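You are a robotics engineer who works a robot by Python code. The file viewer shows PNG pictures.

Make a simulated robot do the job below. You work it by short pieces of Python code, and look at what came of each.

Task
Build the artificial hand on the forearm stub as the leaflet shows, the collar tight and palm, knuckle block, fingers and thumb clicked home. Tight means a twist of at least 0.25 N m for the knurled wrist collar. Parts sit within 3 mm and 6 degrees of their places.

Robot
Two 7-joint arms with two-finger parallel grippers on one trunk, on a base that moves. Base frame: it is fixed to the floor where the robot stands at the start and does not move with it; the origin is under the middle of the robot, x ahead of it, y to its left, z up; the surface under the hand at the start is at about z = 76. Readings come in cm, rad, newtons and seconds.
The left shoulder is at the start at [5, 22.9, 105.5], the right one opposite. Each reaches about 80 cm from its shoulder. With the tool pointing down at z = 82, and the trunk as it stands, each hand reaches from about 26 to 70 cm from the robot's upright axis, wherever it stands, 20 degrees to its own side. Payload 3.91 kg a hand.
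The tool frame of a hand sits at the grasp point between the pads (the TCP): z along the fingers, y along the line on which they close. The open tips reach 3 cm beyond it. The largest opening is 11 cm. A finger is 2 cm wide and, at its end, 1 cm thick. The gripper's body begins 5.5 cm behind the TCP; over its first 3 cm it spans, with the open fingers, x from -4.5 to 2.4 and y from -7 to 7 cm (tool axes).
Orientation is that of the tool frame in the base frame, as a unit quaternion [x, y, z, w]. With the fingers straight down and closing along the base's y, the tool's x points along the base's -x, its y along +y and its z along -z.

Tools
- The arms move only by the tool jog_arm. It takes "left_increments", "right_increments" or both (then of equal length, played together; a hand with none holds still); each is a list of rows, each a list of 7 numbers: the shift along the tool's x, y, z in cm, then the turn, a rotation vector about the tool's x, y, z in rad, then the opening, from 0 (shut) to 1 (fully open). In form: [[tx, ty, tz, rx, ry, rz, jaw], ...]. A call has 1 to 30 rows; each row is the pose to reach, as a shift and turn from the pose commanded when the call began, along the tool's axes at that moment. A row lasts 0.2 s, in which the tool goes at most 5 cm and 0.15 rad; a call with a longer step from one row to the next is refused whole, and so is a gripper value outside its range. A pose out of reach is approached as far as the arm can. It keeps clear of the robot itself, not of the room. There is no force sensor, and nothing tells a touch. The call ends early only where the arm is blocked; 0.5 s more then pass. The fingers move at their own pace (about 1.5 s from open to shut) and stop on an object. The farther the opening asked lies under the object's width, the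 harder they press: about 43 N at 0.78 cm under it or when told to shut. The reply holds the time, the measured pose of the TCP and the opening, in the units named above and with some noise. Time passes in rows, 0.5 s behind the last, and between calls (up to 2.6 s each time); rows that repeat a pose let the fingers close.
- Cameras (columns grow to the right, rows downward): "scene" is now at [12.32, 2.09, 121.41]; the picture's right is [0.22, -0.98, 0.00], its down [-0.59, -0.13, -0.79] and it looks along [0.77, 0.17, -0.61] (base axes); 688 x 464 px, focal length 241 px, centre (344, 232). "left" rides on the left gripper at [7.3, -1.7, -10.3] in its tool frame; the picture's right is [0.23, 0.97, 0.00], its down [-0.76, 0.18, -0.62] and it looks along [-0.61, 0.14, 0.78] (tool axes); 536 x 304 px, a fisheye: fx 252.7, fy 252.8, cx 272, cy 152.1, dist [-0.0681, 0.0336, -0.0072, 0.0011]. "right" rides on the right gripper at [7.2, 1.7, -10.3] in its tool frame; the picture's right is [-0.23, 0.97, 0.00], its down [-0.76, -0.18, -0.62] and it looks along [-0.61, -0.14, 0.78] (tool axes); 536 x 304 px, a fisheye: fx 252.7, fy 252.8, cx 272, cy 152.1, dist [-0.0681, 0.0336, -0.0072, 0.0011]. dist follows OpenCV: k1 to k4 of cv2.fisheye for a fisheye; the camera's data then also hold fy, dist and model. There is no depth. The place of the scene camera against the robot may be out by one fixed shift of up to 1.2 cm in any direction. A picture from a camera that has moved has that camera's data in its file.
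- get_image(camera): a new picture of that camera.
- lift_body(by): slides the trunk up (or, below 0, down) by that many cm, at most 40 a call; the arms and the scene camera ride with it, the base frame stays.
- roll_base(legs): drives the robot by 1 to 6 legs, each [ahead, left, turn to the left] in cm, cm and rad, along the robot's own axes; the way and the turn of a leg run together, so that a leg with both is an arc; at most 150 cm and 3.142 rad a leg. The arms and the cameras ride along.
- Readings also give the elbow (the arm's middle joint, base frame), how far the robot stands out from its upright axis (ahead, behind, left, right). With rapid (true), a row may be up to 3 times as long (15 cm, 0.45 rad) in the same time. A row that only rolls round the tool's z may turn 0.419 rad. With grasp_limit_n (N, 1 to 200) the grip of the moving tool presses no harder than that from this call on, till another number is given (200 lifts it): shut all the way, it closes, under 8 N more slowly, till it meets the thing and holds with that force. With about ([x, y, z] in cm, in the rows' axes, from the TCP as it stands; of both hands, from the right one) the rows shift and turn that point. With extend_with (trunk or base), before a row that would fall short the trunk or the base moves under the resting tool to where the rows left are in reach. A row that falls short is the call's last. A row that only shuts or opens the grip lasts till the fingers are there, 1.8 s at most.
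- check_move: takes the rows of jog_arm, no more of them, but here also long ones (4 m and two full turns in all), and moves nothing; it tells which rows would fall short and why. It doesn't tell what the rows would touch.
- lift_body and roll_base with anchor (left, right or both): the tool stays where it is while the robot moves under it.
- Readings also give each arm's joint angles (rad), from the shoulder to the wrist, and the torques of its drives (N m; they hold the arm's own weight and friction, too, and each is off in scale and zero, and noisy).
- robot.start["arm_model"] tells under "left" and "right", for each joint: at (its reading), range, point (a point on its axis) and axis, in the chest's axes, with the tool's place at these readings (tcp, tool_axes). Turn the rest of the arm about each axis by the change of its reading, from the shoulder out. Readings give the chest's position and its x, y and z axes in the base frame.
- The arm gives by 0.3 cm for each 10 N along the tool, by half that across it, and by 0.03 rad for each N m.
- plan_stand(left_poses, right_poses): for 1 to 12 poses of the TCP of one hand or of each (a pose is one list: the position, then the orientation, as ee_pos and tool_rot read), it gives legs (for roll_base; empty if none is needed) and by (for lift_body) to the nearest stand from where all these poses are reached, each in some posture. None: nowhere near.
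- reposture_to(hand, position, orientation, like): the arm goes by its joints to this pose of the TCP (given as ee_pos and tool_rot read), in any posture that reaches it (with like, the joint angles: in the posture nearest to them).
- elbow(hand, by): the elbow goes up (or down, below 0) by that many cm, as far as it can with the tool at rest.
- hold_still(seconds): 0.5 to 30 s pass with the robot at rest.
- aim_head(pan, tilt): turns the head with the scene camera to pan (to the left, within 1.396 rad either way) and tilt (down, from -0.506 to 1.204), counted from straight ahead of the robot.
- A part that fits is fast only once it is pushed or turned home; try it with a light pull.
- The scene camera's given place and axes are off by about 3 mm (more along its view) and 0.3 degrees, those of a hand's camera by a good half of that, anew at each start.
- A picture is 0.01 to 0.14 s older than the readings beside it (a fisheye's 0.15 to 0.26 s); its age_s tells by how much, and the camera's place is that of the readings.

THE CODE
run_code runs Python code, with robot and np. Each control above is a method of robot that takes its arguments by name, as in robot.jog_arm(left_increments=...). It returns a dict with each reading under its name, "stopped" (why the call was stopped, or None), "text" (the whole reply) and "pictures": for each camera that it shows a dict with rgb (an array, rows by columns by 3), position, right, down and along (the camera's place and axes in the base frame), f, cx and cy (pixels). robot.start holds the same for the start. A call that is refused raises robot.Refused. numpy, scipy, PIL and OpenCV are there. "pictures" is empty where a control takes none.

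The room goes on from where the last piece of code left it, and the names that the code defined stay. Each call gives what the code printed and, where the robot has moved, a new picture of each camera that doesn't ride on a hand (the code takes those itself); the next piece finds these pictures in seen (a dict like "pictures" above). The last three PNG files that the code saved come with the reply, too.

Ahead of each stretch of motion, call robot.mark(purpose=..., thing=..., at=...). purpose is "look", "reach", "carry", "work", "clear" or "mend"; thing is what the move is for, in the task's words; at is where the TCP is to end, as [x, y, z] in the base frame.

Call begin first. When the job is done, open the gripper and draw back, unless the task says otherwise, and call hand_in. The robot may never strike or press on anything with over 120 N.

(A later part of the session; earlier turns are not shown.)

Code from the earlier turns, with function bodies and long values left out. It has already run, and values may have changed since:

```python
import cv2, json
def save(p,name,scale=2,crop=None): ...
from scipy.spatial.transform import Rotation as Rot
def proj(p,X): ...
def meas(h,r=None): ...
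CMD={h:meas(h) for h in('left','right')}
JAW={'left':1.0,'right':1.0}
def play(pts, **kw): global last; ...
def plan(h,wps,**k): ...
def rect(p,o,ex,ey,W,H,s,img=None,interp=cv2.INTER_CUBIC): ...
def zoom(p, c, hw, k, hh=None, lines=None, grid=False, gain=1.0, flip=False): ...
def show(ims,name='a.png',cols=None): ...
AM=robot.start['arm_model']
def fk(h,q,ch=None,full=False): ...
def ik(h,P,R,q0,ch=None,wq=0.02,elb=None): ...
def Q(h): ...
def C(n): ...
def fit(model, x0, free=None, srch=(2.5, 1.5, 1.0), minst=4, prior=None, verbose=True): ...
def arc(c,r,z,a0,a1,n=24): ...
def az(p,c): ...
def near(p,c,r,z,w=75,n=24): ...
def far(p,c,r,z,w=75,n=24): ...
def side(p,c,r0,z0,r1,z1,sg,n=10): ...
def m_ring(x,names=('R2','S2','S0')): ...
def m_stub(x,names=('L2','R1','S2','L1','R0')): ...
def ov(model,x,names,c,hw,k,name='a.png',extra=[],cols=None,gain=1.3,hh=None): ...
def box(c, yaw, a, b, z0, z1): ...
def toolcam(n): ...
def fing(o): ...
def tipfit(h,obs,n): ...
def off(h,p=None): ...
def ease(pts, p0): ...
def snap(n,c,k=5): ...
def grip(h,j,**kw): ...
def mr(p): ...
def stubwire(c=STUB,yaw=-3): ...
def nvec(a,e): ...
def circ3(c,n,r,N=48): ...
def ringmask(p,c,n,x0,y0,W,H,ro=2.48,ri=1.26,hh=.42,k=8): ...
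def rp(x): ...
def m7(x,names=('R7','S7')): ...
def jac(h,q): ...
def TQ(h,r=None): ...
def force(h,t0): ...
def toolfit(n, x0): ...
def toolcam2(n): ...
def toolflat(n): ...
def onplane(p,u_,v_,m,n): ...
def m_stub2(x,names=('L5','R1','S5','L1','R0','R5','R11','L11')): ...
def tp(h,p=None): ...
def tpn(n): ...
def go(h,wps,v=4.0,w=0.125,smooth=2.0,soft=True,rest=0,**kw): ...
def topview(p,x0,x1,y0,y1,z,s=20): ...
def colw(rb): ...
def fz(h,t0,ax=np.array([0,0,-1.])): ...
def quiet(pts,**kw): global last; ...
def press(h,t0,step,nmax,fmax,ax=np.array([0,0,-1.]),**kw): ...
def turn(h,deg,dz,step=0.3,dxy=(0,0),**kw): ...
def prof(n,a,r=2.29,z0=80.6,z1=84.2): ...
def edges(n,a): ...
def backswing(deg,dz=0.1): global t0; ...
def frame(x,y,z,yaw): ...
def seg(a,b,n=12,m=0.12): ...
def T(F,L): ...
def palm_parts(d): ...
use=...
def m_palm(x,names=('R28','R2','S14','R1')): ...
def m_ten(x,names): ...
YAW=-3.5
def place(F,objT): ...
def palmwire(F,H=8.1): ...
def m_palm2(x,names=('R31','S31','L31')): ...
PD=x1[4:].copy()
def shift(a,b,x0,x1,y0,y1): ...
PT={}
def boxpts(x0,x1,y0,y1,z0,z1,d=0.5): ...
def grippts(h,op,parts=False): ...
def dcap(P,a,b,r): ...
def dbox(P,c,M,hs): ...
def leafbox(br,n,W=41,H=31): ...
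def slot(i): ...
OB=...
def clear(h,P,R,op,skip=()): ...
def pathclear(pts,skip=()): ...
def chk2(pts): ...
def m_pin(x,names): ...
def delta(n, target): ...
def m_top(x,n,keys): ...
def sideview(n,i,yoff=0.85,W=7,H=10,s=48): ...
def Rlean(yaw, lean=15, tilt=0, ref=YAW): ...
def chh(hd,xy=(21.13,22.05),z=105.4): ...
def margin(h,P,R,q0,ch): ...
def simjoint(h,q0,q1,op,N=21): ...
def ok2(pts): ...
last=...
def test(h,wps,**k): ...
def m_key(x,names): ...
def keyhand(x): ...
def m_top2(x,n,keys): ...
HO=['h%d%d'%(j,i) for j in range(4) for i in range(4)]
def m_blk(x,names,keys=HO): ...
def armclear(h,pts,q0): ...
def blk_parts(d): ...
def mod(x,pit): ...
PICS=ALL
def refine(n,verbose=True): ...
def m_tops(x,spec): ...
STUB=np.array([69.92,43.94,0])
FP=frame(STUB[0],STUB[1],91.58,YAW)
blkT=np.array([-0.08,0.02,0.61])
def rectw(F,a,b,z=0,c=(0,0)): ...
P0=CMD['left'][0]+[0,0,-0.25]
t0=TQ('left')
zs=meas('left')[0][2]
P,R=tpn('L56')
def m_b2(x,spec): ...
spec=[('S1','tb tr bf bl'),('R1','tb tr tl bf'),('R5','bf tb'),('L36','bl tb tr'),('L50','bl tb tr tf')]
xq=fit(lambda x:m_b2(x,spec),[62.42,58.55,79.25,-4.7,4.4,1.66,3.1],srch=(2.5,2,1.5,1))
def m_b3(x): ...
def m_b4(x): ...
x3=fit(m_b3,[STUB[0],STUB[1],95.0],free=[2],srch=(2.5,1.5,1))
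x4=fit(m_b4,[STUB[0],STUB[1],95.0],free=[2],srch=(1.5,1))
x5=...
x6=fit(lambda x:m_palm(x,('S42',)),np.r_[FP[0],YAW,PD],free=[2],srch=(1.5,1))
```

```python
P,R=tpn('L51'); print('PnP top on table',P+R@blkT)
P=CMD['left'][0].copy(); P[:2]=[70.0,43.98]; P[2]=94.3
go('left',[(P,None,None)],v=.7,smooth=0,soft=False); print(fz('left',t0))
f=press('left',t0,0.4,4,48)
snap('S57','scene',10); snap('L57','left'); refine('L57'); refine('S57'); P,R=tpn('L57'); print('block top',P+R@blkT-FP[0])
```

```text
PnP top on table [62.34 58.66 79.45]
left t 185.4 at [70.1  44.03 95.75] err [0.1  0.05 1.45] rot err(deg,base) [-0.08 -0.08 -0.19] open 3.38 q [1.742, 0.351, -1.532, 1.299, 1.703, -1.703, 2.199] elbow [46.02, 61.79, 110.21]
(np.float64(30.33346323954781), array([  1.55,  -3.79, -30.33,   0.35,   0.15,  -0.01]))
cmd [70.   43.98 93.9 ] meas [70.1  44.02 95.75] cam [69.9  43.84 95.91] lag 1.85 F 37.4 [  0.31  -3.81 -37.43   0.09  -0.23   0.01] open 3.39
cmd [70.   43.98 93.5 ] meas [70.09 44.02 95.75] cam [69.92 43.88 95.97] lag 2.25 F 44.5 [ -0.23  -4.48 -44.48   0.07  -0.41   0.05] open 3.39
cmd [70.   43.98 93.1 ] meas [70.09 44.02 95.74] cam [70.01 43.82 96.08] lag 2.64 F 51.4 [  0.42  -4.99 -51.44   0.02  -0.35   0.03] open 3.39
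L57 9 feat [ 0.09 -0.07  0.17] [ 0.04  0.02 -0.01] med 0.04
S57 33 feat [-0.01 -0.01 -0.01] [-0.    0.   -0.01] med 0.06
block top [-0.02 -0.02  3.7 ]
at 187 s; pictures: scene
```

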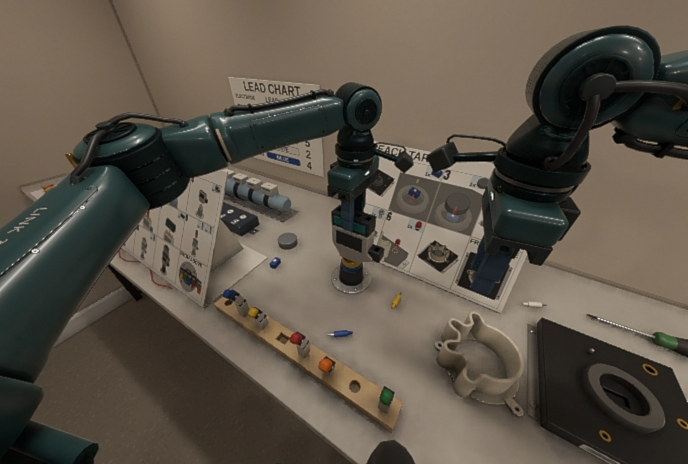

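```python
P=CMD['left'][0].copy(); P[2]=96.6
go('left',[(P,None,None)],v=1.0,smooth=0,soft=False); print(fz('left',t0))
snap('L58','left'); refine('L58'); P,R=tpn('L58'); print('block top',P+R@blkT-FP[0])
```

```text
left t 189.1 at [70.08 43.87 96.35] err [ 0.08 -0.11 -0.25] rot err(deg,base) [ 0.    0.   -0.19] open 3.38 q [1.766, 0.344, -1.545, 1.29, 1.724, -1.712, 2.197] elbow [46.0, 61.34, 110.89]
(np.float64(0.7734927552085626), array([-0.26, -0.07, -0.77,  0.01, -0.13,  0.04]))
L58 9 feat [-0.01  0.15  0.04] [ 0.    0.02 -0.03] med 0.03
block top [0.07 0.   4.39]
at 189 s; pictures: scene
```

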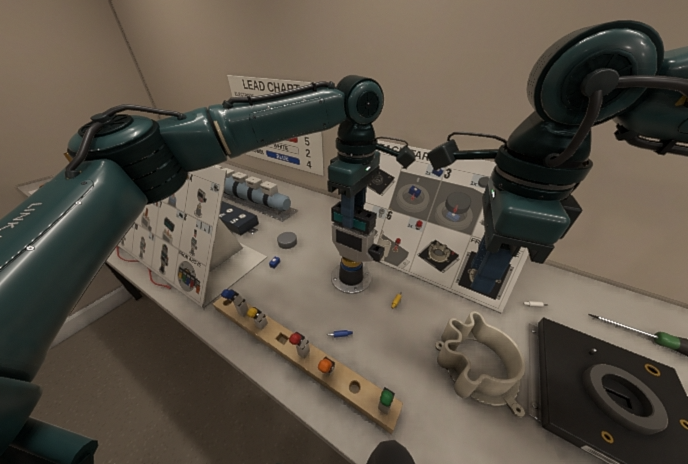

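```python
def fine(h,t0,step,n,fmax,ax=np.array([0,0,-1.])):
    for i in range(n):
        P,R=CMD[h]; quiet({h:[(P+ax*step,R,JAW[h])]}); f,F=fz(h,t0,ax); m=meas(h)[0]; nm='tmp'; snap(nm,h,2); refine(nm,False)
        print('cmd',round(CMD[h][0][2],2),'meas',m,'cam',tpn(nm)[0],'F',round(f,1),F[:2])
        if f>fmax: break
fine('left',t0,0.3,1,20); fine('left',t0,0.13,9,11)
```

```text
cmd 96.3 meas [69.93 44.04 96.16] cam [69.92 43.84 96.19] F -1.2 [ 1.76 -1.22]
cmd 96.17 meas [70.06 43.93 96.13] cam [69.93 43.84 96.3 ] F 0.5 [ 2.08 -1.12]
cmd 96.04 meas [70.13 43.97 95.88] cam [69.97 43.73 96.07] F 0.2 [ 0.16 -1.14]
cmd 95.91 meas [69.91 43.98 95.77] cam [69.97 43.82 95.99] F 1.0 [ 1.28 -0.97]
cmd 95.78 meas [69.99 44.01 95.7 ] cam [69.94 43.86 95.89] F 2.4 [ 3.96 -3.34]
cmd 95.65 meas [69.99 44.01 95.7 ] cam [69.93 43.87 95.88] F 4.9 [ 2.6  -2.87]
cmd 95.52 meas [69.99 44.01 95.7 ] cam [69.92 43.87 95.88] F 8.0 [ 3.87 -3.63]
cmd 95.39 meas [69.99 44.01 95.7 ] cam [69.92 43.87 95.88] F 10.3 [ 3.42 -3.4 ]
cmd 95.26 meas [69.99 44.02 95.7 ] cam [69.92 43.88 95.88] F 11.3 [-0.1  -1.52]
at 194 s; pictures: scene
```

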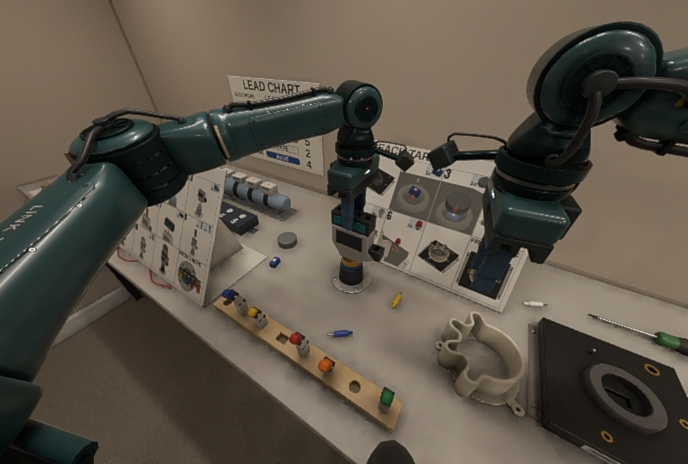

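```python
P=CMD['left'][0].copy(); P[2]=94.1
go('left',[(P,None,None)],v=.5,smooth=0,soft=False); print(fz('left',t0))
P=P.copy(); P[2]=96.15
go('left',[(P,None,None)],v=.7,smooth=0,soft=False); print(fz('left',t0))
snap('L59','left'); refine('L59'); print(tpn('L59')[0])
```

```text
left t 194.7 at [69.97 44.02 95.7 ] err [-0.03  0.04  1.6 ] rot err(deg,base) [-0.26 -0.4  -0.03] open 3.38 q [1.749, 0.351, -1.539, 1.3, 1.709, -1.698, 2.199] elbow [45.97, 61.48, 110.05]
(np.float64(33.621503568111386), array([  1.85,  -4.06, -33.62,   0.33,   0.19,  -0.01]))
left t 195.6 at [69.99 44.02 95.7 ] err [-0.01  0.04 -0.45] rot err(deg,base) [-0.17 -0.16 -0.11] open 3.38 q [1.751, 0.354, -1.534, 1.307, 1.709, -1.703, 2.206] elbow [45.97, 61.48, 110.05]
(np.float64(-3.8101410013248036), array([ 2.75, -0.93,  3.81,  0.19,  0.39, -0.06]))
L59 9 feat [0.06 0.   0.14] [-0.01  0.02  0.01] med 0.04
[69.93 43.88 95.88]
at 196 s; pictures: scene
```

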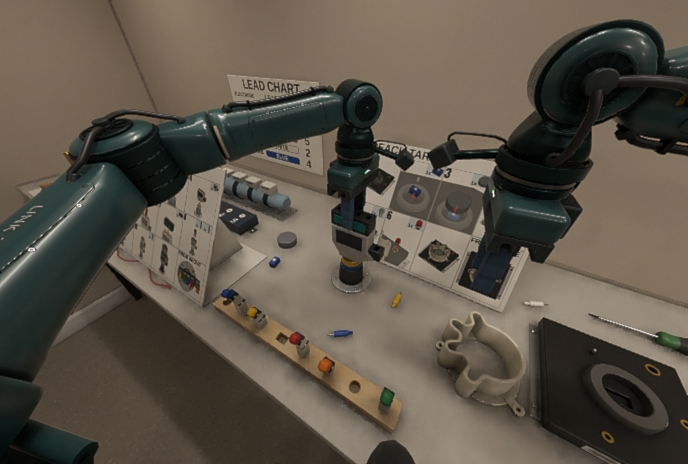

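```python
snap('S60','scene'); snap('L60','left'); snap('R60','right')
print(OB)
```

```text
{'leaf1': <function <lambda> at 0x7f1c24b3e480>, 'leaf2': <function <lambda> at 0x7f1c24b3f420>, 'table': <function <lambda> at 0x7f1c24b3f9c0>, 'rack': <function <lambda> at 0x7f1c24b3f380>, 'green': <function <lambda>.<locals>.<lambda> at 0x7f1c24b3ff60>, 'thumb': <function <lambda>.<locals>.<lambda> at 0x7f1c24b3f600>, 'red': <function <lambda>.<locals>.<lambda> at 0x7f1c24b3f2e0>, 'yellow': <function <lambda>.<locals>.<lambda> at 0x7f1c24b3efc0>, 'blue': <function <lambda>.<locals>.<lambda> at 0x7f1c24b3db20>, 'palm': <function <lambda> at 0x7f1c24778720>, 'pA': <function <lambda>.<locals>.<lambda> at 0x7f1c2477a3e0>, 'pB': <function <lambda>.<locals>.<lambda> at 0x7f1c24779e40>, 'blue cube': <function <lambda> at 0x7f1c24b3e5c0>}
at 196 s; pictures: none, as the robot has not moved
```

```python
save(C('S60'),'a.png',2); save(C('L60'),'b.png',2); save(C('R60'),'c.png',2)
```

```text
at 196 s; pictures: a.png, b.png, c.png
```

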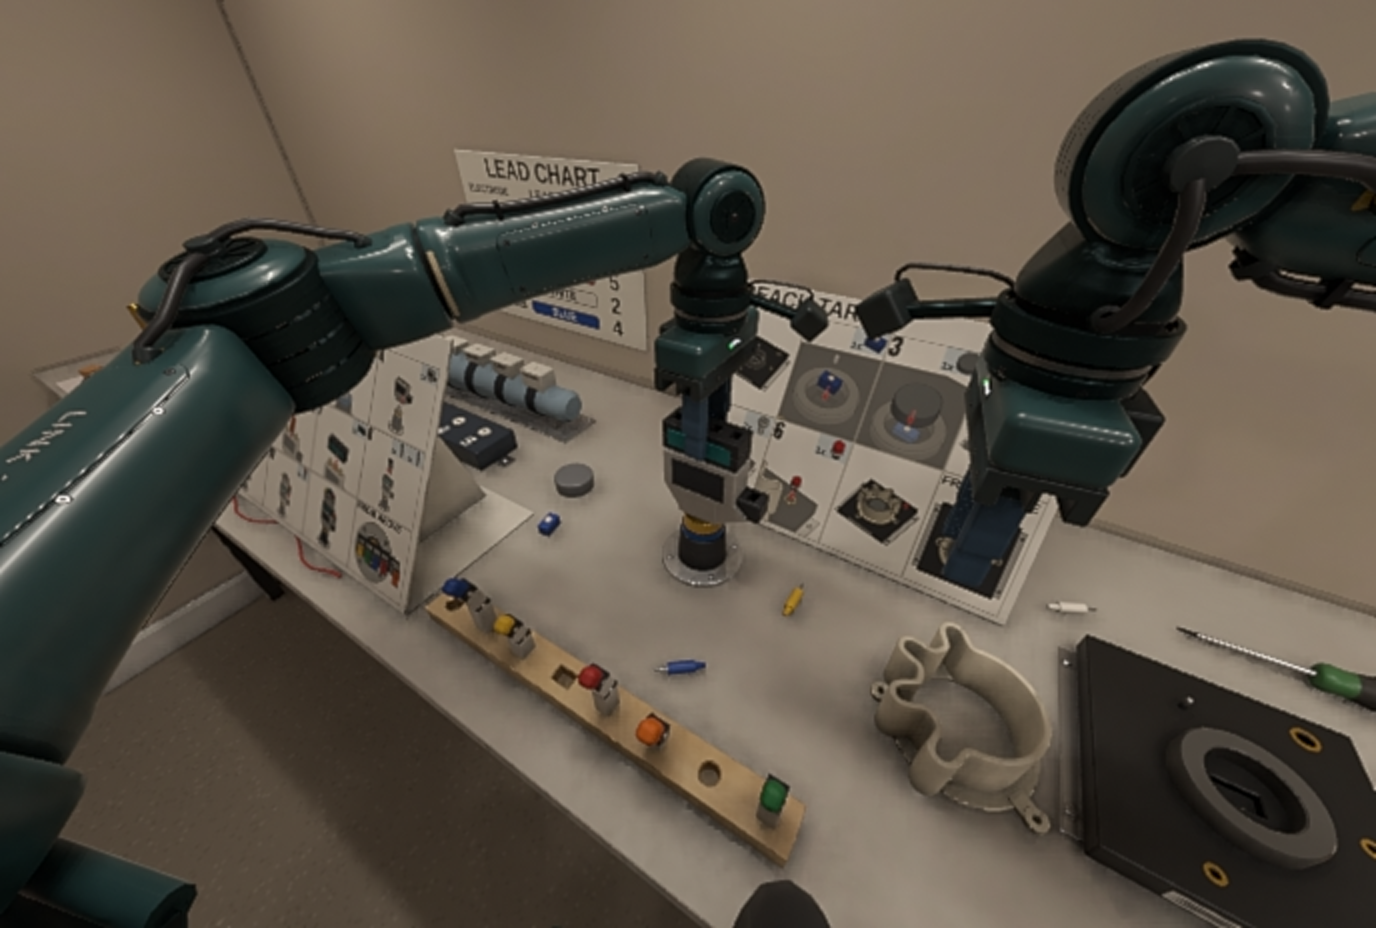

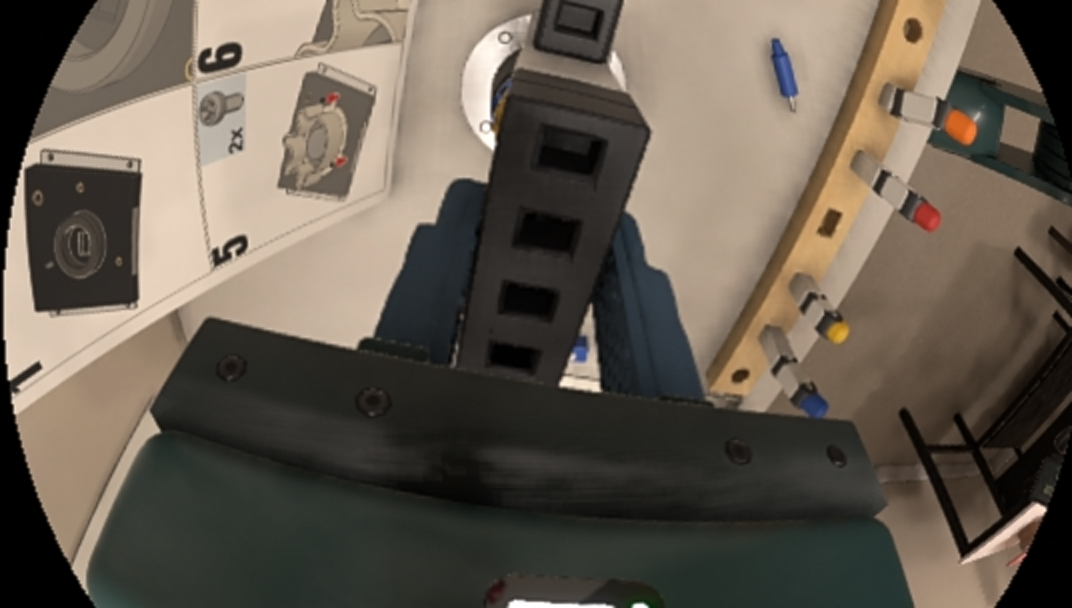

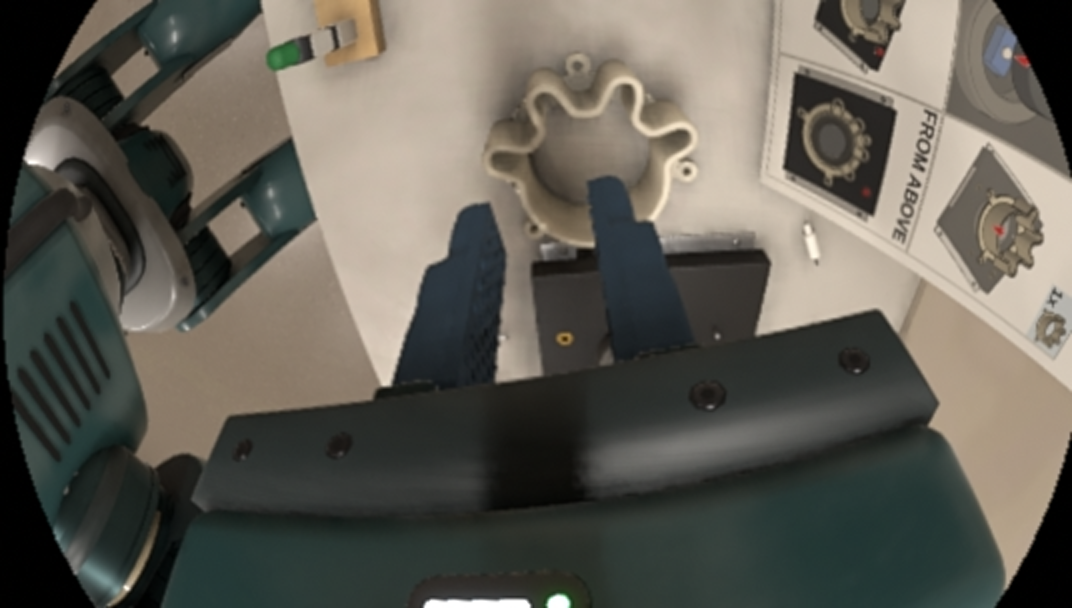

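```python
refine('L60'); print(tpn('L60')[0]); 
print([k for k in PICS])
```

```text
L60 9 feat [0.06 0.   0.14] [-0.01  0.02  0.01] med 0.05
[69.93 43.88 95.88]
['S0', 'S1', 'S2', 'L0', 'L1', 'LA', 'LB', 'LC', 'L2', 'R0', 'R1', 'R2', 'R3', 'R5', 'L5', 'S5', 'R6', 'R7', 'S7', 'R8', 'R11', 'L11', 'S11', 'R12', 'L12', 'S12', 'R13', 'L13', 'S13', 'R14', 'L14', 'S14', 'R15', 'R16', 'R17', 'L17', 'S17', 'R18', 'R19', 'L19', 'S19', 'R20', 'L20', 'S20', 'R21', 'L21', 'S21', 'R22', 'L22', 'S22', 'L23', 'R23', 'R24', 'L24', 'R25', 'L25', 'R26', 'L26', 'R27', 'L27', 'R28', 'L28', 'S28', 'R29', 'S29', 'R30', 'S30', 'R31', 'L31', 'S31', 'R32', 'L32', 'S32', 'R33', 'L33', 'S33', 'L34', 'L35', 'R36', 'L36', 'S36', 'R37', 'L37', 'R38', 'L38', 'S38', 'R39', 'S39', 'R40', 'S40', 'R41', 'L42', 'S42', 'L43', 'S43', 'L44', 'S44', 'L45', 'S45', 'L46', 'L47', 'L48', 'S48', 'L49', 'S49', 'L50', 'S50', 'L51', 'L52', 'L53', 'S53', 'L54', 'S54', 'S55', 'L55', 'S56', 'L56', 'S57', 'L57', 'L58', 'tmp', 'L59', 'S60', 'L60', 'R60']
at 196 s; pictures: none, as the robot has not moved
```

```python
def topview(n,F,z,x0,x1,y0,y1,s=60,gain=2.0):
    # image right = -y local, image down = -x local
    o=T(F,np.array([[x1,y1,0]]))[0]; o[2]=z
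    Rm=F[:3,:3] if hasattr(F,'shape') else F[1]
    im=np.ascontiguousarray(rect(C(n),o,-Rm[:,1],-Rm[:,0],y1-y0,x1-x0,s)); im=(255*(im/255.)**(1/gain)).astype(np.uint8)
    for y in np.arange(np.ceil(y0),y1+.01): X=int((y1-y)*s); cv2.line(im,(X,0),(X,10),(255,255,0)); cv2.putText(im,'%d'%y,(X-6,24),0,.4,(255,255,0),1,cv2.LINE_AA)
    for x in np.arange(np.ceil(x0),x1+.01): Y=int((x1-x)*s); cv2.line(im,(0,Y),(10,Y),(255,255,0)); cv2.putText(im,'%d'%x,(12,Y+4),0,.4,(255,255,0),1,cv2.LINE_AA)
    cv2.putText(im,n+' z%.2f'%z,(40,im.shape[0]-8),0,.5,(255,0,255),1); return im
print(FP, HO)
show([topview('L60',FP,95.28,-2.5,2.5,-5.5,5.5,100),topview('L60',FP,88.15,-2.5,2.5,-9,2,100)],'a.png',1)
```

```text
(array([69.92, 43.94, 91.58]), array([[ 1.  ,  0.06,  0.  ],
       [-0.06,  1.  , -0.  ],
       [-0.  ,  0.  ,  1.  ]])) ['h00', 'h01', 'h02', 'h03', 'h10', 'h11', 'h12', 'h13', 'h20', 'h21', 'h22', 'h23', 'h30', 'h31', 'h32', 'h33']
at 196 s; pictures: a.png
```

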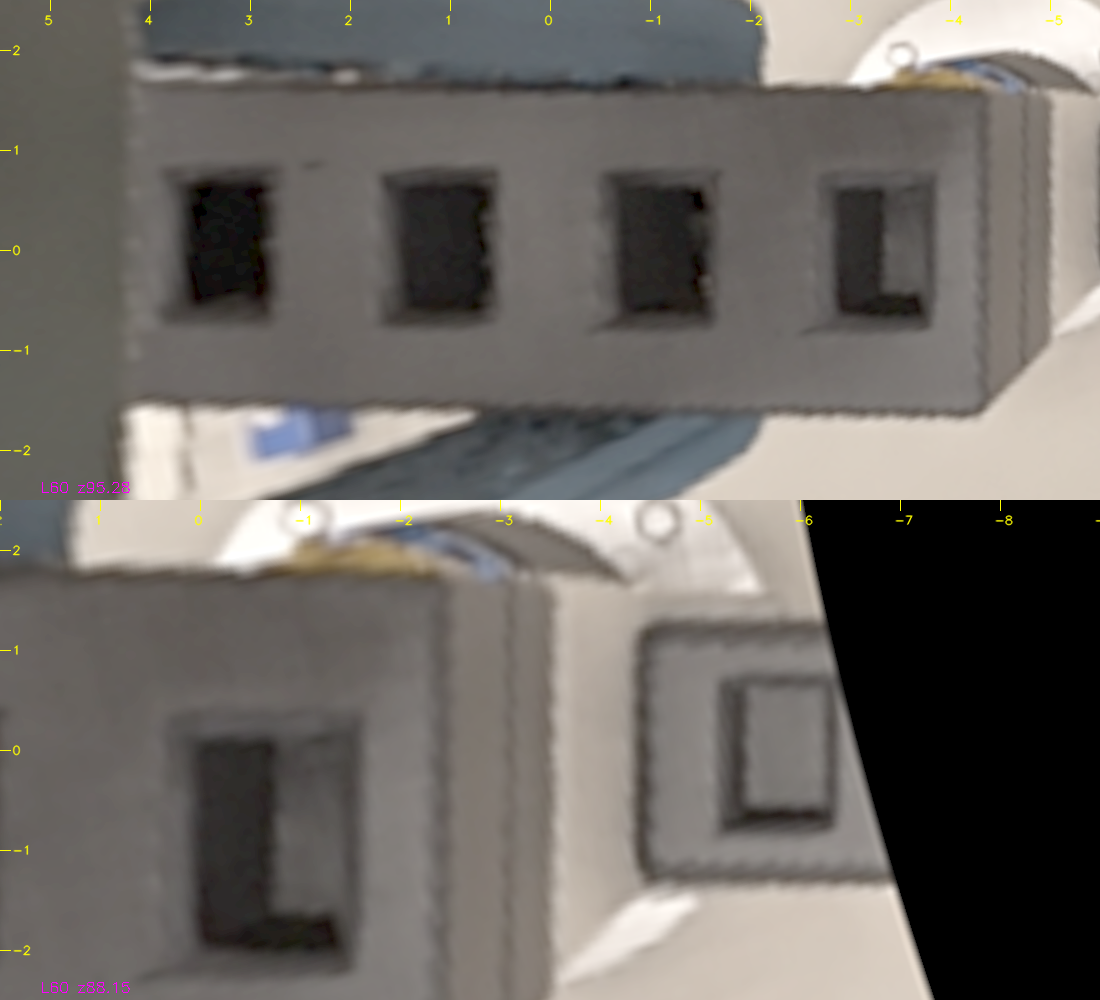

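```python
RY=Rot.from_euler('z',YAW,degrees=True).as_matrix()
FB={'green':slot(0),'thumb':slot(2),'red':slot(3),'yellow':slot(5),'blue':slot(6)}
H1={'green':3.75,'red':3.75,'blue':4.25,'yellow':3.05}
SY={'yellow':3.29,'green':1.1,'blue':-1.1,'red':-3.29}
ZB=95.15
def sock(k): return np.array([STUB[0],STUB[1],ZB])+RY@np.array([0,SY[k],0])
def gpos(k,base=None,dy=0): return (FB[k] if base is None else base)+RY@np.array([-.62,dy,H1[k]+1.6])
RL=Rlean(86.5); RR=Rlean(-93.5)
print(RL[:,2],RR[:,2])
import inspect
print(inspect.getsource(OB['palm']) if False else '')
def obox(F,a,b,z0,z1):
    def f(G):
        L=(G-F[0])@F[1]; d=np.stack([np.abs(L[:,0])-a,np.abs(L[:,1])-b,np.maximum(z0-G[:,2],G[:,2]-z1)],1)
        return np.linalg.norm(np.maximum(d,0),axis=1)+np.minimum(d.max(1),0)
    return f
OB['block']=obox(FP,1.7,4.4,91.6,95.2); OB.pop('pA'); OB.pop('pB')
PBl=gpos('blue',dy=-.1); PGr=gpos('green')
wl=[([70,43.98,100.5],None,.42),(np.array([62,47,101.]),None,None),(PBl-RL[:,2]*9,RL,.42)]
wr=[(PGr-RR[:,2]*9,RR,.42)]
print(test('left',wl)); print(test('right',wr))
print(test('left',wl+[(PBl,None,None)])); print(test('right',wr+[(PGr,None,None)]))
print(PBl,PGr, C('S60')['position'])
```

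```text
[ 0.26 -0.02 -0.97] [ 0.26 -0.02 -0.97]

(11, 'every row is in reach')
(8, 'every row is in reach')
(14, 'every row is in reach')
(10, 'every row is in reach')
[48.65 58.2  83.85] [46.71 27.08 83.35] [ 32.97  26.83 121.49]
at 196 s; pictures: scene
```

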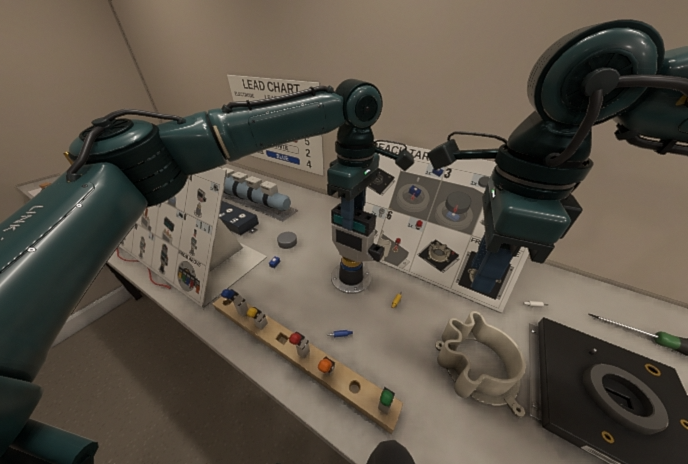

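```python
def follow(h,wps,ch=None,q=None):
    q=Q(h) if q is None else q
    for P,R,j in plan(h,wps): q,e=ik(h,P,R,q,ch)
    J=fk(h,q,ch,full=True)[2]; return q,e,np.array(J)
for h,w in(('right',wr),('right',wr+[(PGr,None,None)]),('left',wl),('left',wl+[(PBl,None,None)])):
    q,e,J=follow(h,w); print(h,q,e,'elbow',J[3],'w',J[4:], 'to head cam',np.linalg.norm(J[4:]-C('S60')['position'],axis=1))
print(np.array(AM['right']['range']).T)
print(fk('right',Q('right'),full=True)[2])
```

```text
right [ 2.07  0.13 -1.65  2.33 -1.38  1.44  0.91] 6.56768092846205e-07 elbow [ 58.87   6.48 119.64] w [[ 53.42  14.25 117.14]
 [ 39.47  27.53 110.4 ]
 [ 40.89  27.44 105.08]] to head cam [24.4  12.88 18.23]
right [ 1.9   0.1  -1.91  2.32 -1.69  1.34  0.96] 4.767204655478741e-07 elbow [ 60.77   7.9  114.54] w [[ 55.58  15.17 110.49]
 [ 41.8   27.38 101.7 ]
 [ 43.22  27.3   96.39]] to head cam [27.72 21.68 27.12]
left [ 1.72  1.44 -1.47  2.4   1.61 -1.51  2.21] 8.289145824855014e-07 elbow [ 17.7   76.48 106.08] w [[ 26.13  71.81 107.88]
 [ 41.42  58.65 110.9 ]
 [ 42.85  58.56 105.59]] to head cam [47.49 34.59 36.84]
left [ 1.52  1.38 -1.64  2.35  1.32 -1.29  2.25] 4.607477669146609e-07 elbow [ 19.83  76.58 104.52] w [[ 28.36  71.83 103.66]
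 [ 43.74  58.51 102.2 ]
 [ 45.17  58.42  96.89]] to head cam [48.62 38.62 41.85]
[[-1.15 -0.4  -2.57  0.03 -2.86 -2.01 -3.  ]
 [ 2.97  2.57  2.57  2.51  2.86  2.01  3.  ]]
[[ 30.26   7.52 105.04]
 [ 31.94   1.31 105.04]
 [ 39.92  -2.24 108.23]
 [ 59.16  -8.69 116.18]
 [ 60.66   0.83 117.99]
 [ 59.98  21.11 120.1 ]
 [ 59.97  21.08 114.6 ]]
at 196 s; pictures: none, as the robot has not moved
```

```python
robot.mark(purpose='clear',thing='knuckle block',at=[69.5,44,100.5])
P,R=CMD['left']
quiet({'left':[(np.array([70,43.98,95.8]),R,0.0),(np.array([70,43.98,95.8]),R,0.42)]+[(np.array([70,43.98,95.8]),R,0.42)]})
print(last['left_opening'])
go('left',[([70,43.98,100.5],None,.42)],v=2.5,soft=False)
snap('S61','scene',3); snap('L61','left',3)
pl=plan('left',[(np.array([62,47,101.]),None,None),(PBl-RL[:,2]*8,RL,.42)],v=3.2); pr=plan('right',[(PGr-RR[:,2]*8,RR,.42)],n=len(pl))
pts={'left':ease(pl,None)+[pl[-1]],'right':ease(pr,None)+[pr[-1]]}
pathclear(pts); armclear('left',pts['left'],Q('left')); ok2(pts)
refine('L61')
show([topview('L61',FP,95.28,-2.5,2.5,-5.5,5.5,100),topview('L61',FP,88.15,-2.5,2.5,-9,2,100)],'a.png',1)
```

```text
4.59
left t 197.8 at [ 70.05  43.99 100.3 ] err [ 0.05  0.01 -0.2 ] rot err(deg,base) [ 0.18  0.48 -0.19] open 4.59 q [1.82, 0.316, -1.511, 1.225, 1.756, -1.785, 2.176] elbow [46.12, 60.62, 112.59]
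left min (np.float64(2.34), 'block', 0) 
right min (np.float64(2.47), 'green', 9) 
hand to hand 4.7 2
forearm axis clearance [np.float64(18.7), np.float64(19.0), np.float64(19.7), np.float64(20.6), np.float64(21.5), np.float64(22.8), np.float64(22.9)]
14 rows every row is in reach
L61 9 feat [-0.05 -0.03  0.21] [ 0.03  0.   -0.04] med 0.05
at 198 s; pictures: scene, a.png
```

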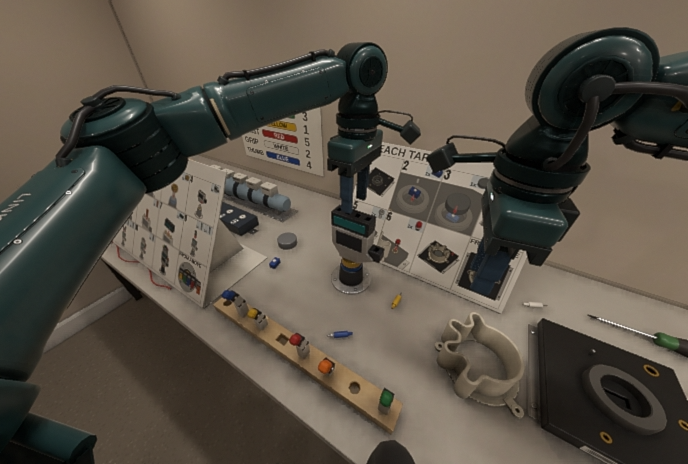

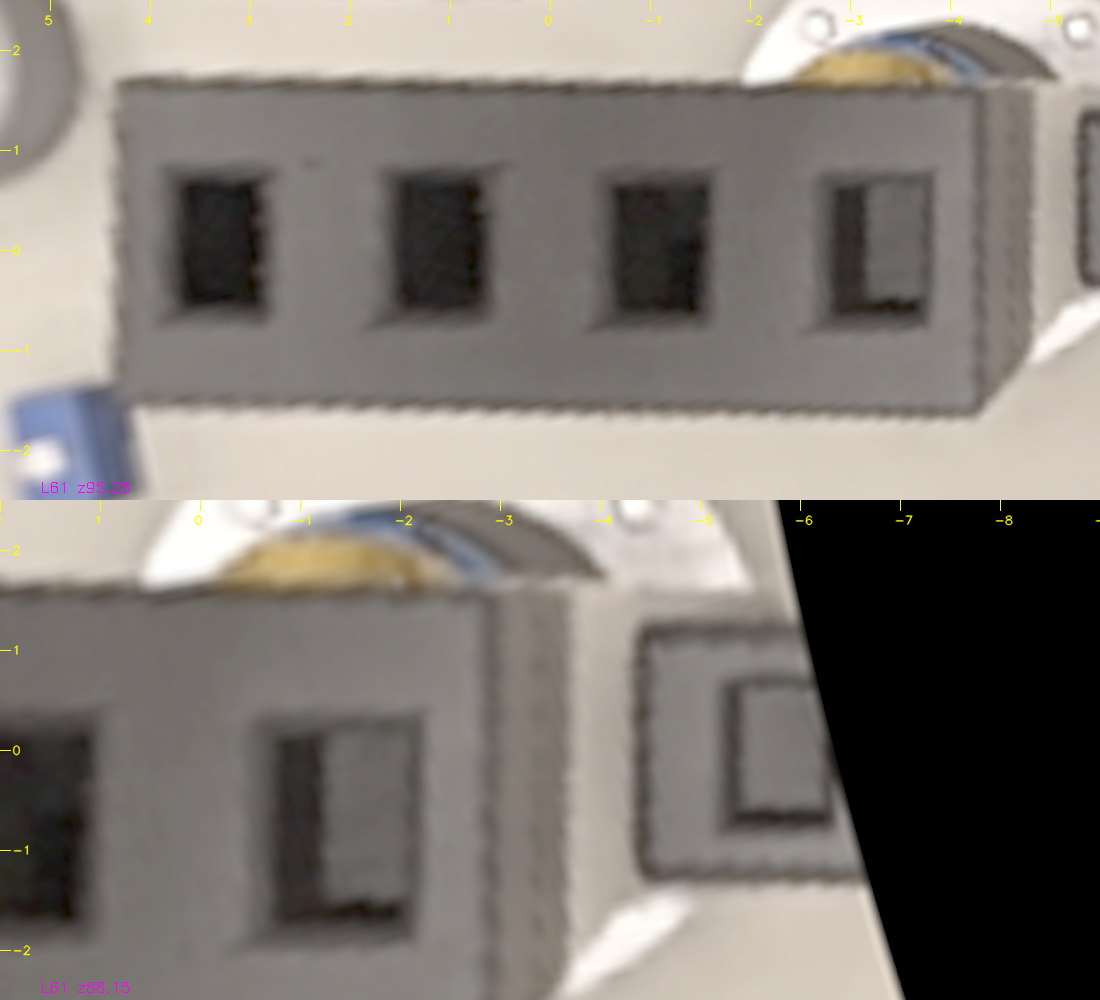

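```python
robot.mark(purpose='reach',thing='green finger and blue finger',at=PGr.tolist())
pr=plan('right',[([53,22.5,97],None,None),(PGr-RR[:,2]*8,RR,.42)],n=len(pl))
pts={'left':ease(pl,None)+[pl[-1]],'right':ease(pr,None)+[pr[-1]]}
pathclear(pts); ok2(pts)
play(pts)
snap('S62','scene'); snap('L62','left'); snap('R62','right')
print(tpn('L62')[0],CMD['left'][0],tpn('R62')[0],CMD['right'][0])
save(C('L62'),'a.png',2); save(C('R62'),'b.png',2)
```

```text
left min (np.float64(2.34), 'block', 0) 
right min (np.float64(2.53), 'green', 9) 
hand to hand 5.0 2
14 rows every row is in reach
left t 200.7 at [46.57 58.37 91.42] err [-0.01  0.04 -0.16] rot err(deg,base) [ 0.03  0.21 -0.42] open 4.59 q [1.679, 1.44, -1.48, 2.398, 1.574, -1.485, 2.204] elbow [17.53, 76.43, 105.86]
right t 200.7 at [44.48 27.24 91.04] err [-0.16  0.03 -0.04] rot err(deg,base) [ 0.04 -0.04  0.07] open 4.64 q [2.051, 0.122, -1.681, 2.334, -1.408, 1.422, 0.918] elbow [59.19, 6.78, 119.16]
[46.38 58.28 91.78] [46.58 58.33 91.58] [44.46 27.17 91.23] [44.64 27.21 91.08]
at 201 s; pictures: scene, a.png, b.png
```

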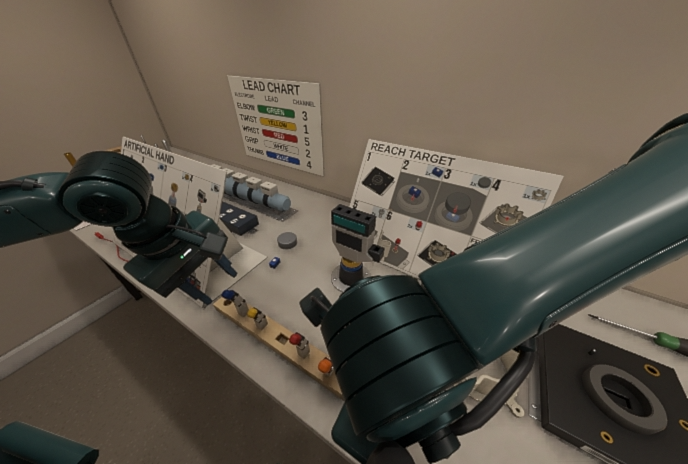

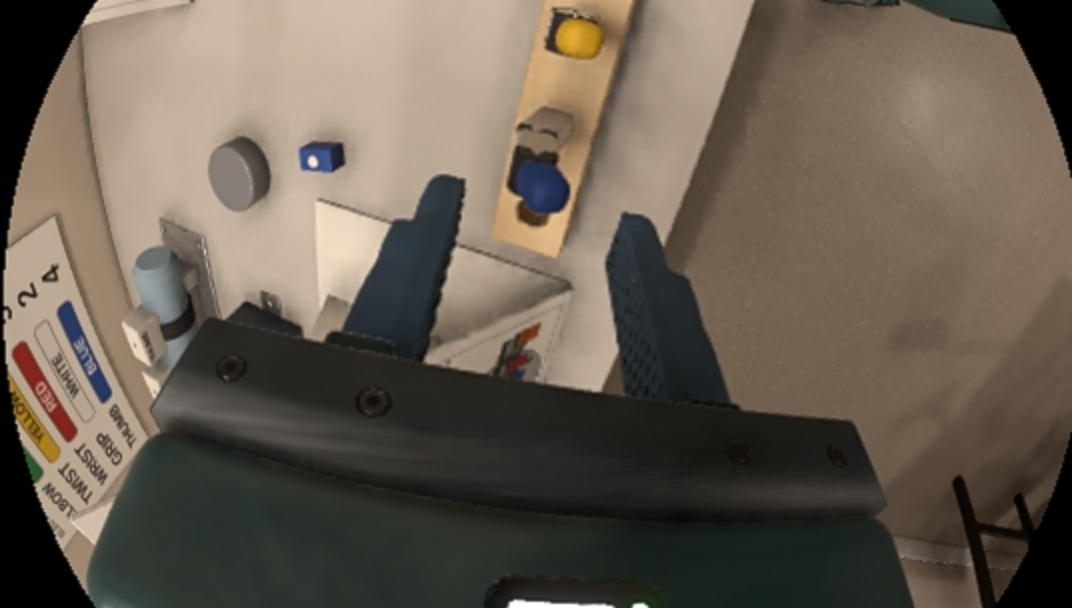

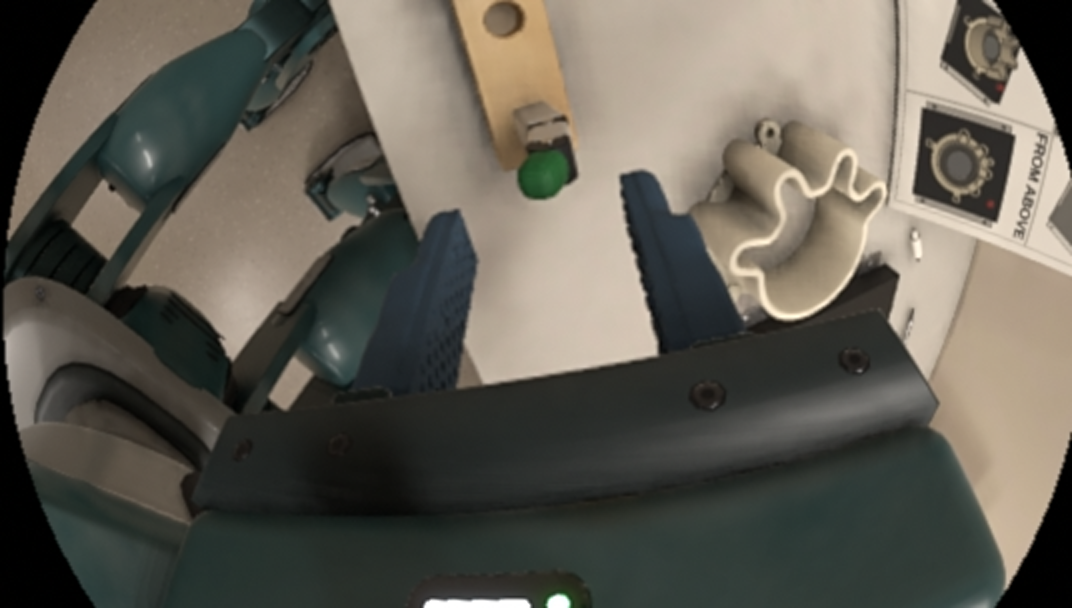

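```python
def fmodel(F,h1,w=.85,d=.8,lm=2.45):
    # outline of the finger's proximal and middle segments
    L=[]
    for z in (0,h1-.2): L.append(T(F,np.array([[d,w,z],[d,-w,z],[-d,-w,z],[-d,w,z],[d,w,z]])))
    for sx in(1,-1):
        for sy in (1,-1): L.append(T(F,np.array([[sx*d,sy*w,0],[sx*d,sy*w,h1-.2]])))
    a=np.array([-.259,0,.966]); n=np.array([.966,0,.259]); y=np.array([0,1.,0]); J=np.array([0,0,h1])
    for s in(.2,lm-.2): L.append((T(F,np.array([J+a*s+n*d*sx+y*w*sy for sx,sy in((1,1),(1,-1),(-1,-1),(-1,1),(1,1))])),(255,255,0)))
    return L
ims=[]
for n,k in(('L62','blue'),('R62','green')):
    p=C(n); F=frame(*FB[k],YAW); c=proj(p,FB[k]+[-.6,0,4])
    ims+= [zoom(p,c,40,7,gain=1.5,grid=True),zoom(p,c,40,7,lines=fmodel(F,H1[k])+[([PT[k]],(255,0,0))],gain=1.5)]
show(ims,'a.png',2)
```

```text
at 201 s; pictures: a.png
```

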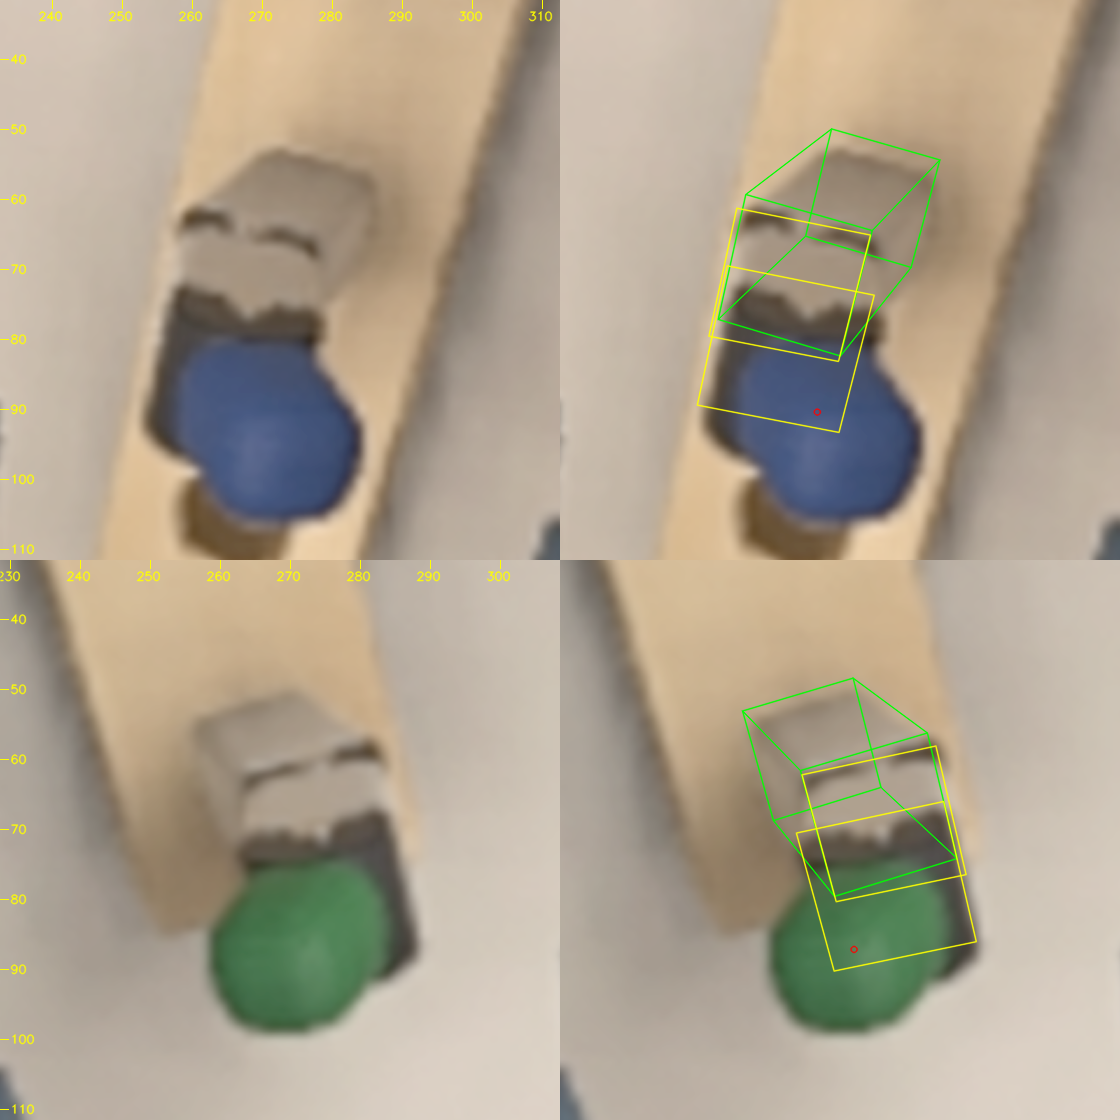

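```python
FB['blue']=slot(6)+[-.1,.05,0]; FB['green']=slot(0)+[0,0,0]
PBl=gpos('blue',dy=-.15); PGr=gpos('green')
cl=delta('L62',PBl); cr=delta('R62',PGr); print(cl,cr)
pl=plan('left',[(cl,RL,None)],v=2.5); pr=plan('right',[(cr,RR,None)],n=len(pl))
pts={'left':ease(pl,None)+[pl[-1]],'right':ease(pr,None)+[pr[-1]]}
pathclear(pts,skip=('blue','green')); ok2(pts); play(pts)
snap('S63','scene'); snap('L63','left'); snap('R63','right')
print(tpn('L63')[0],PBl,tpn('R63')[0],PGr)
ims=[]
for n,k in(('L63','blue'),('R63','green')):
    p=C(n); F=frame(*FB[k],YAW); c=proj(p,FB[k]+[-.6,0,4.5])
    ims+= [zoom(p,c,90,3,gain=1.5,grid=True),zoom(p,c,90,3,lines=fmodel(F,H1[k])+[([PT[k]],(255,0,0))],gain=1.5)]
show(ims,'a.png',2)
```

```text
[48.75 58.26 83.64] [46.89 27.12 83.2 ]
left min (np.float64(2.09), 'rack', 6) 
right min (np.float64(1.65), 'rack', 6) 
hand to hand 11.2 0
8 rows every row is in reach
left t 202.4 at [48.67 58.26 83.54] err [-0.08  0.   -0.1 ] rot err(deg,base) [-0.05  0.29 -0.43] open 4.59 q [1.485, 1.374, -1.602, 2.34, 1.321, -1.295, 2.238] elbow [19.99, 76.58, 104.07]
right t 202.4 at [46.84 27.15 83.25] err [-0.05  0.03  0.05] rot err(deg,base) [-0.04  0.05  0.06] open 4.64 q [1.92, 0.091, -1.927, 2.314, -1.681, 1.314, 0.958] elbow [60.71, 7.87, 114.88]
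[48.79 58.18 83.61] [48.55 58.2  83.85] [46.58 26.95 83.28] [46.71 27.08 83.35]
at 202 s; pictures: scene, a.png
```

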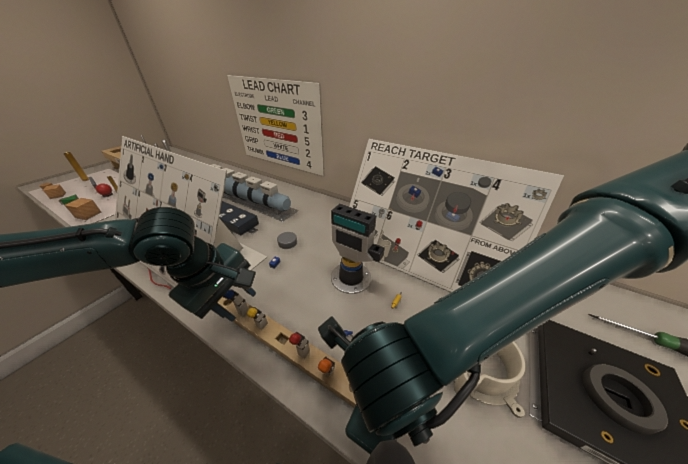

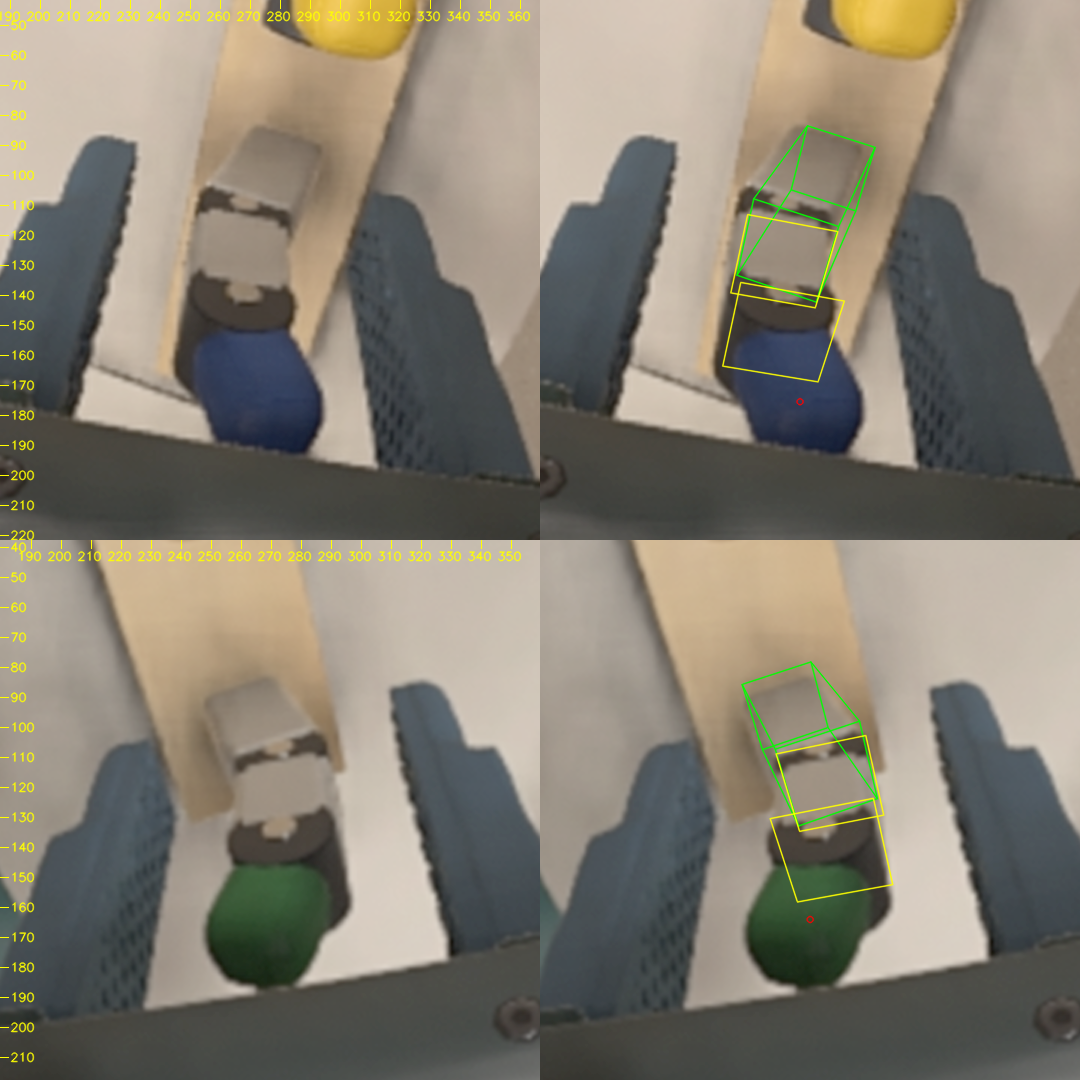

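```python
def toolside(n,xp,z0=-3,z1=8,hw=3.2,s=70,gain=1.6,op=None,lines=[]):
    q=toolcam2(n); im=np.ascontiguousarray(rect(q,[xp,-hw,z0],[0,1.,0],[0,0,1.],2*hw,z1-z0,s)); im=(255*(im/255.)**(1/gain)).astype(np.uint8)
    for y in range(-3,4): X=int((y+hw)*s); cv2.line(im,(X,0),(X,10),(255,255,0)); cv2.putText(im,str(y),(X-6,24),0,.4,(255,255,0),1,cv2.LINE_AA)
    for z in range(int(np.ceil(z0)),int(z1)+1): Y=int((z-z0)*s); cv2.line(im,(0,Y),(10,Y),(255,255,0)); cv2.putText(im,str(z),(12,Y+4),0,.4,(255,255,0),1,cv2.LINE_AA)
    for L in lines: cv2.polylines(im,[((np.array(L)+[hw,-z0])*s*16).astype(np.int32)],False,(0,255,0),1,cv2.LINE_AA,4)
    cv2.putText(im,n+' x%.2f'%xp,(40,im.shape[0]-8),0,.5,(255,0,255),1); return im
cl_=[[[0,-3],[0,8]]]
show([toolside('L63',.7,s=80,lines=cl_),toolside('R63',.85,s=80,lines=cl_)],'a.png')
```

```text
at 202 s; pictures: a.png
```

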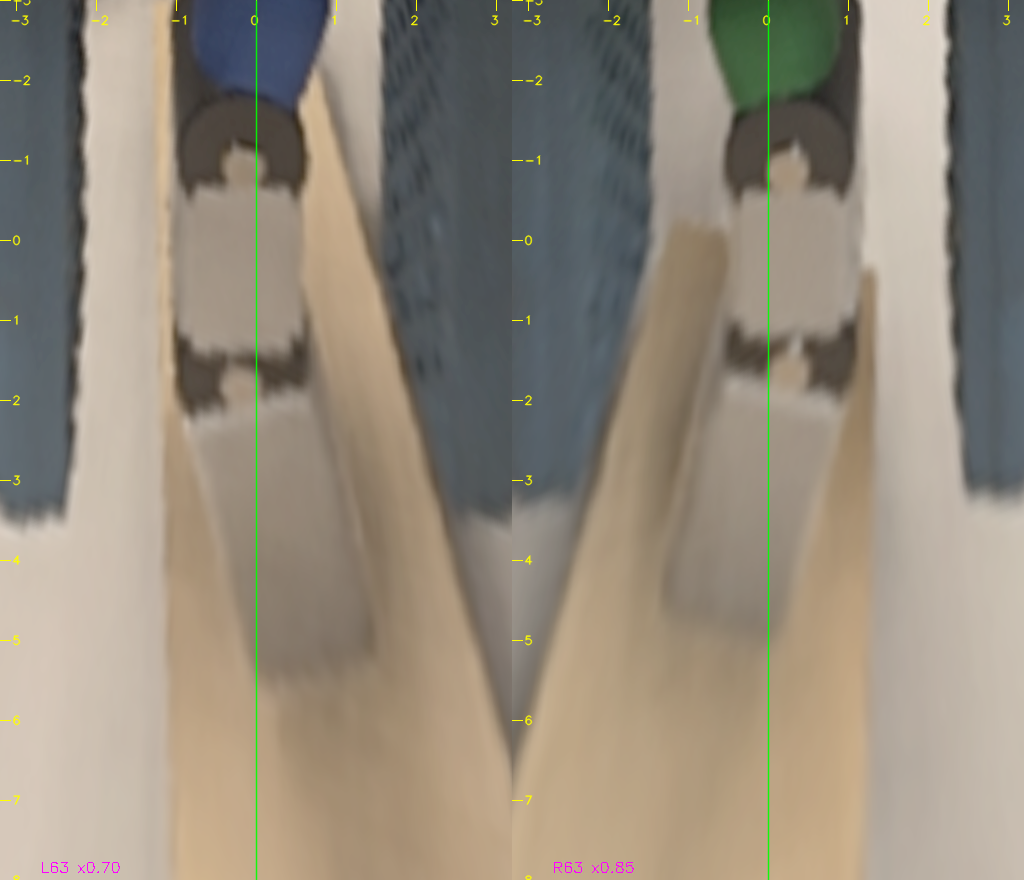

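```python
play({'left':[(CMD['left'][0],RL,0.0)],'right':[(CMD['right'][0]+RR[:,1]*.07,RR,0.0)]},grasp_limit_n=200)
snap('L64','left',3); snap('R64','right',3)
print(last['left_opening'],last['right_opening'])
show([toolside('L64',.7,s=80,lines=cl_),toolside('R64',.85,s=80,lines=cl_)],'a.png')
```

```text
left t 203.2 at [48.69 58.26 83.55] err [-0.06  0.   -0.09] rot err(deg,base) [ 0.11  0.28 -0.41] open 2.15 q [1.485, 1.374, -1.6, 2.34, 1.321, -1.295, 2.238] elbow [19.99, 76.58, 104.07]
right t 203.2 at [46.99 27.21 83.1 ] err [ 0.04  0.09 -0.11] rot err(deg,base) [-0.04  0.05  0.06] open 2.09 q [1.92, 0.093, -1.927, 2.313, -1.681, 1.314, 0.955] elbow [60.71, 7.87, 114.88]
2.15 2.09
at 203 s; pictures: scene, a.png
```

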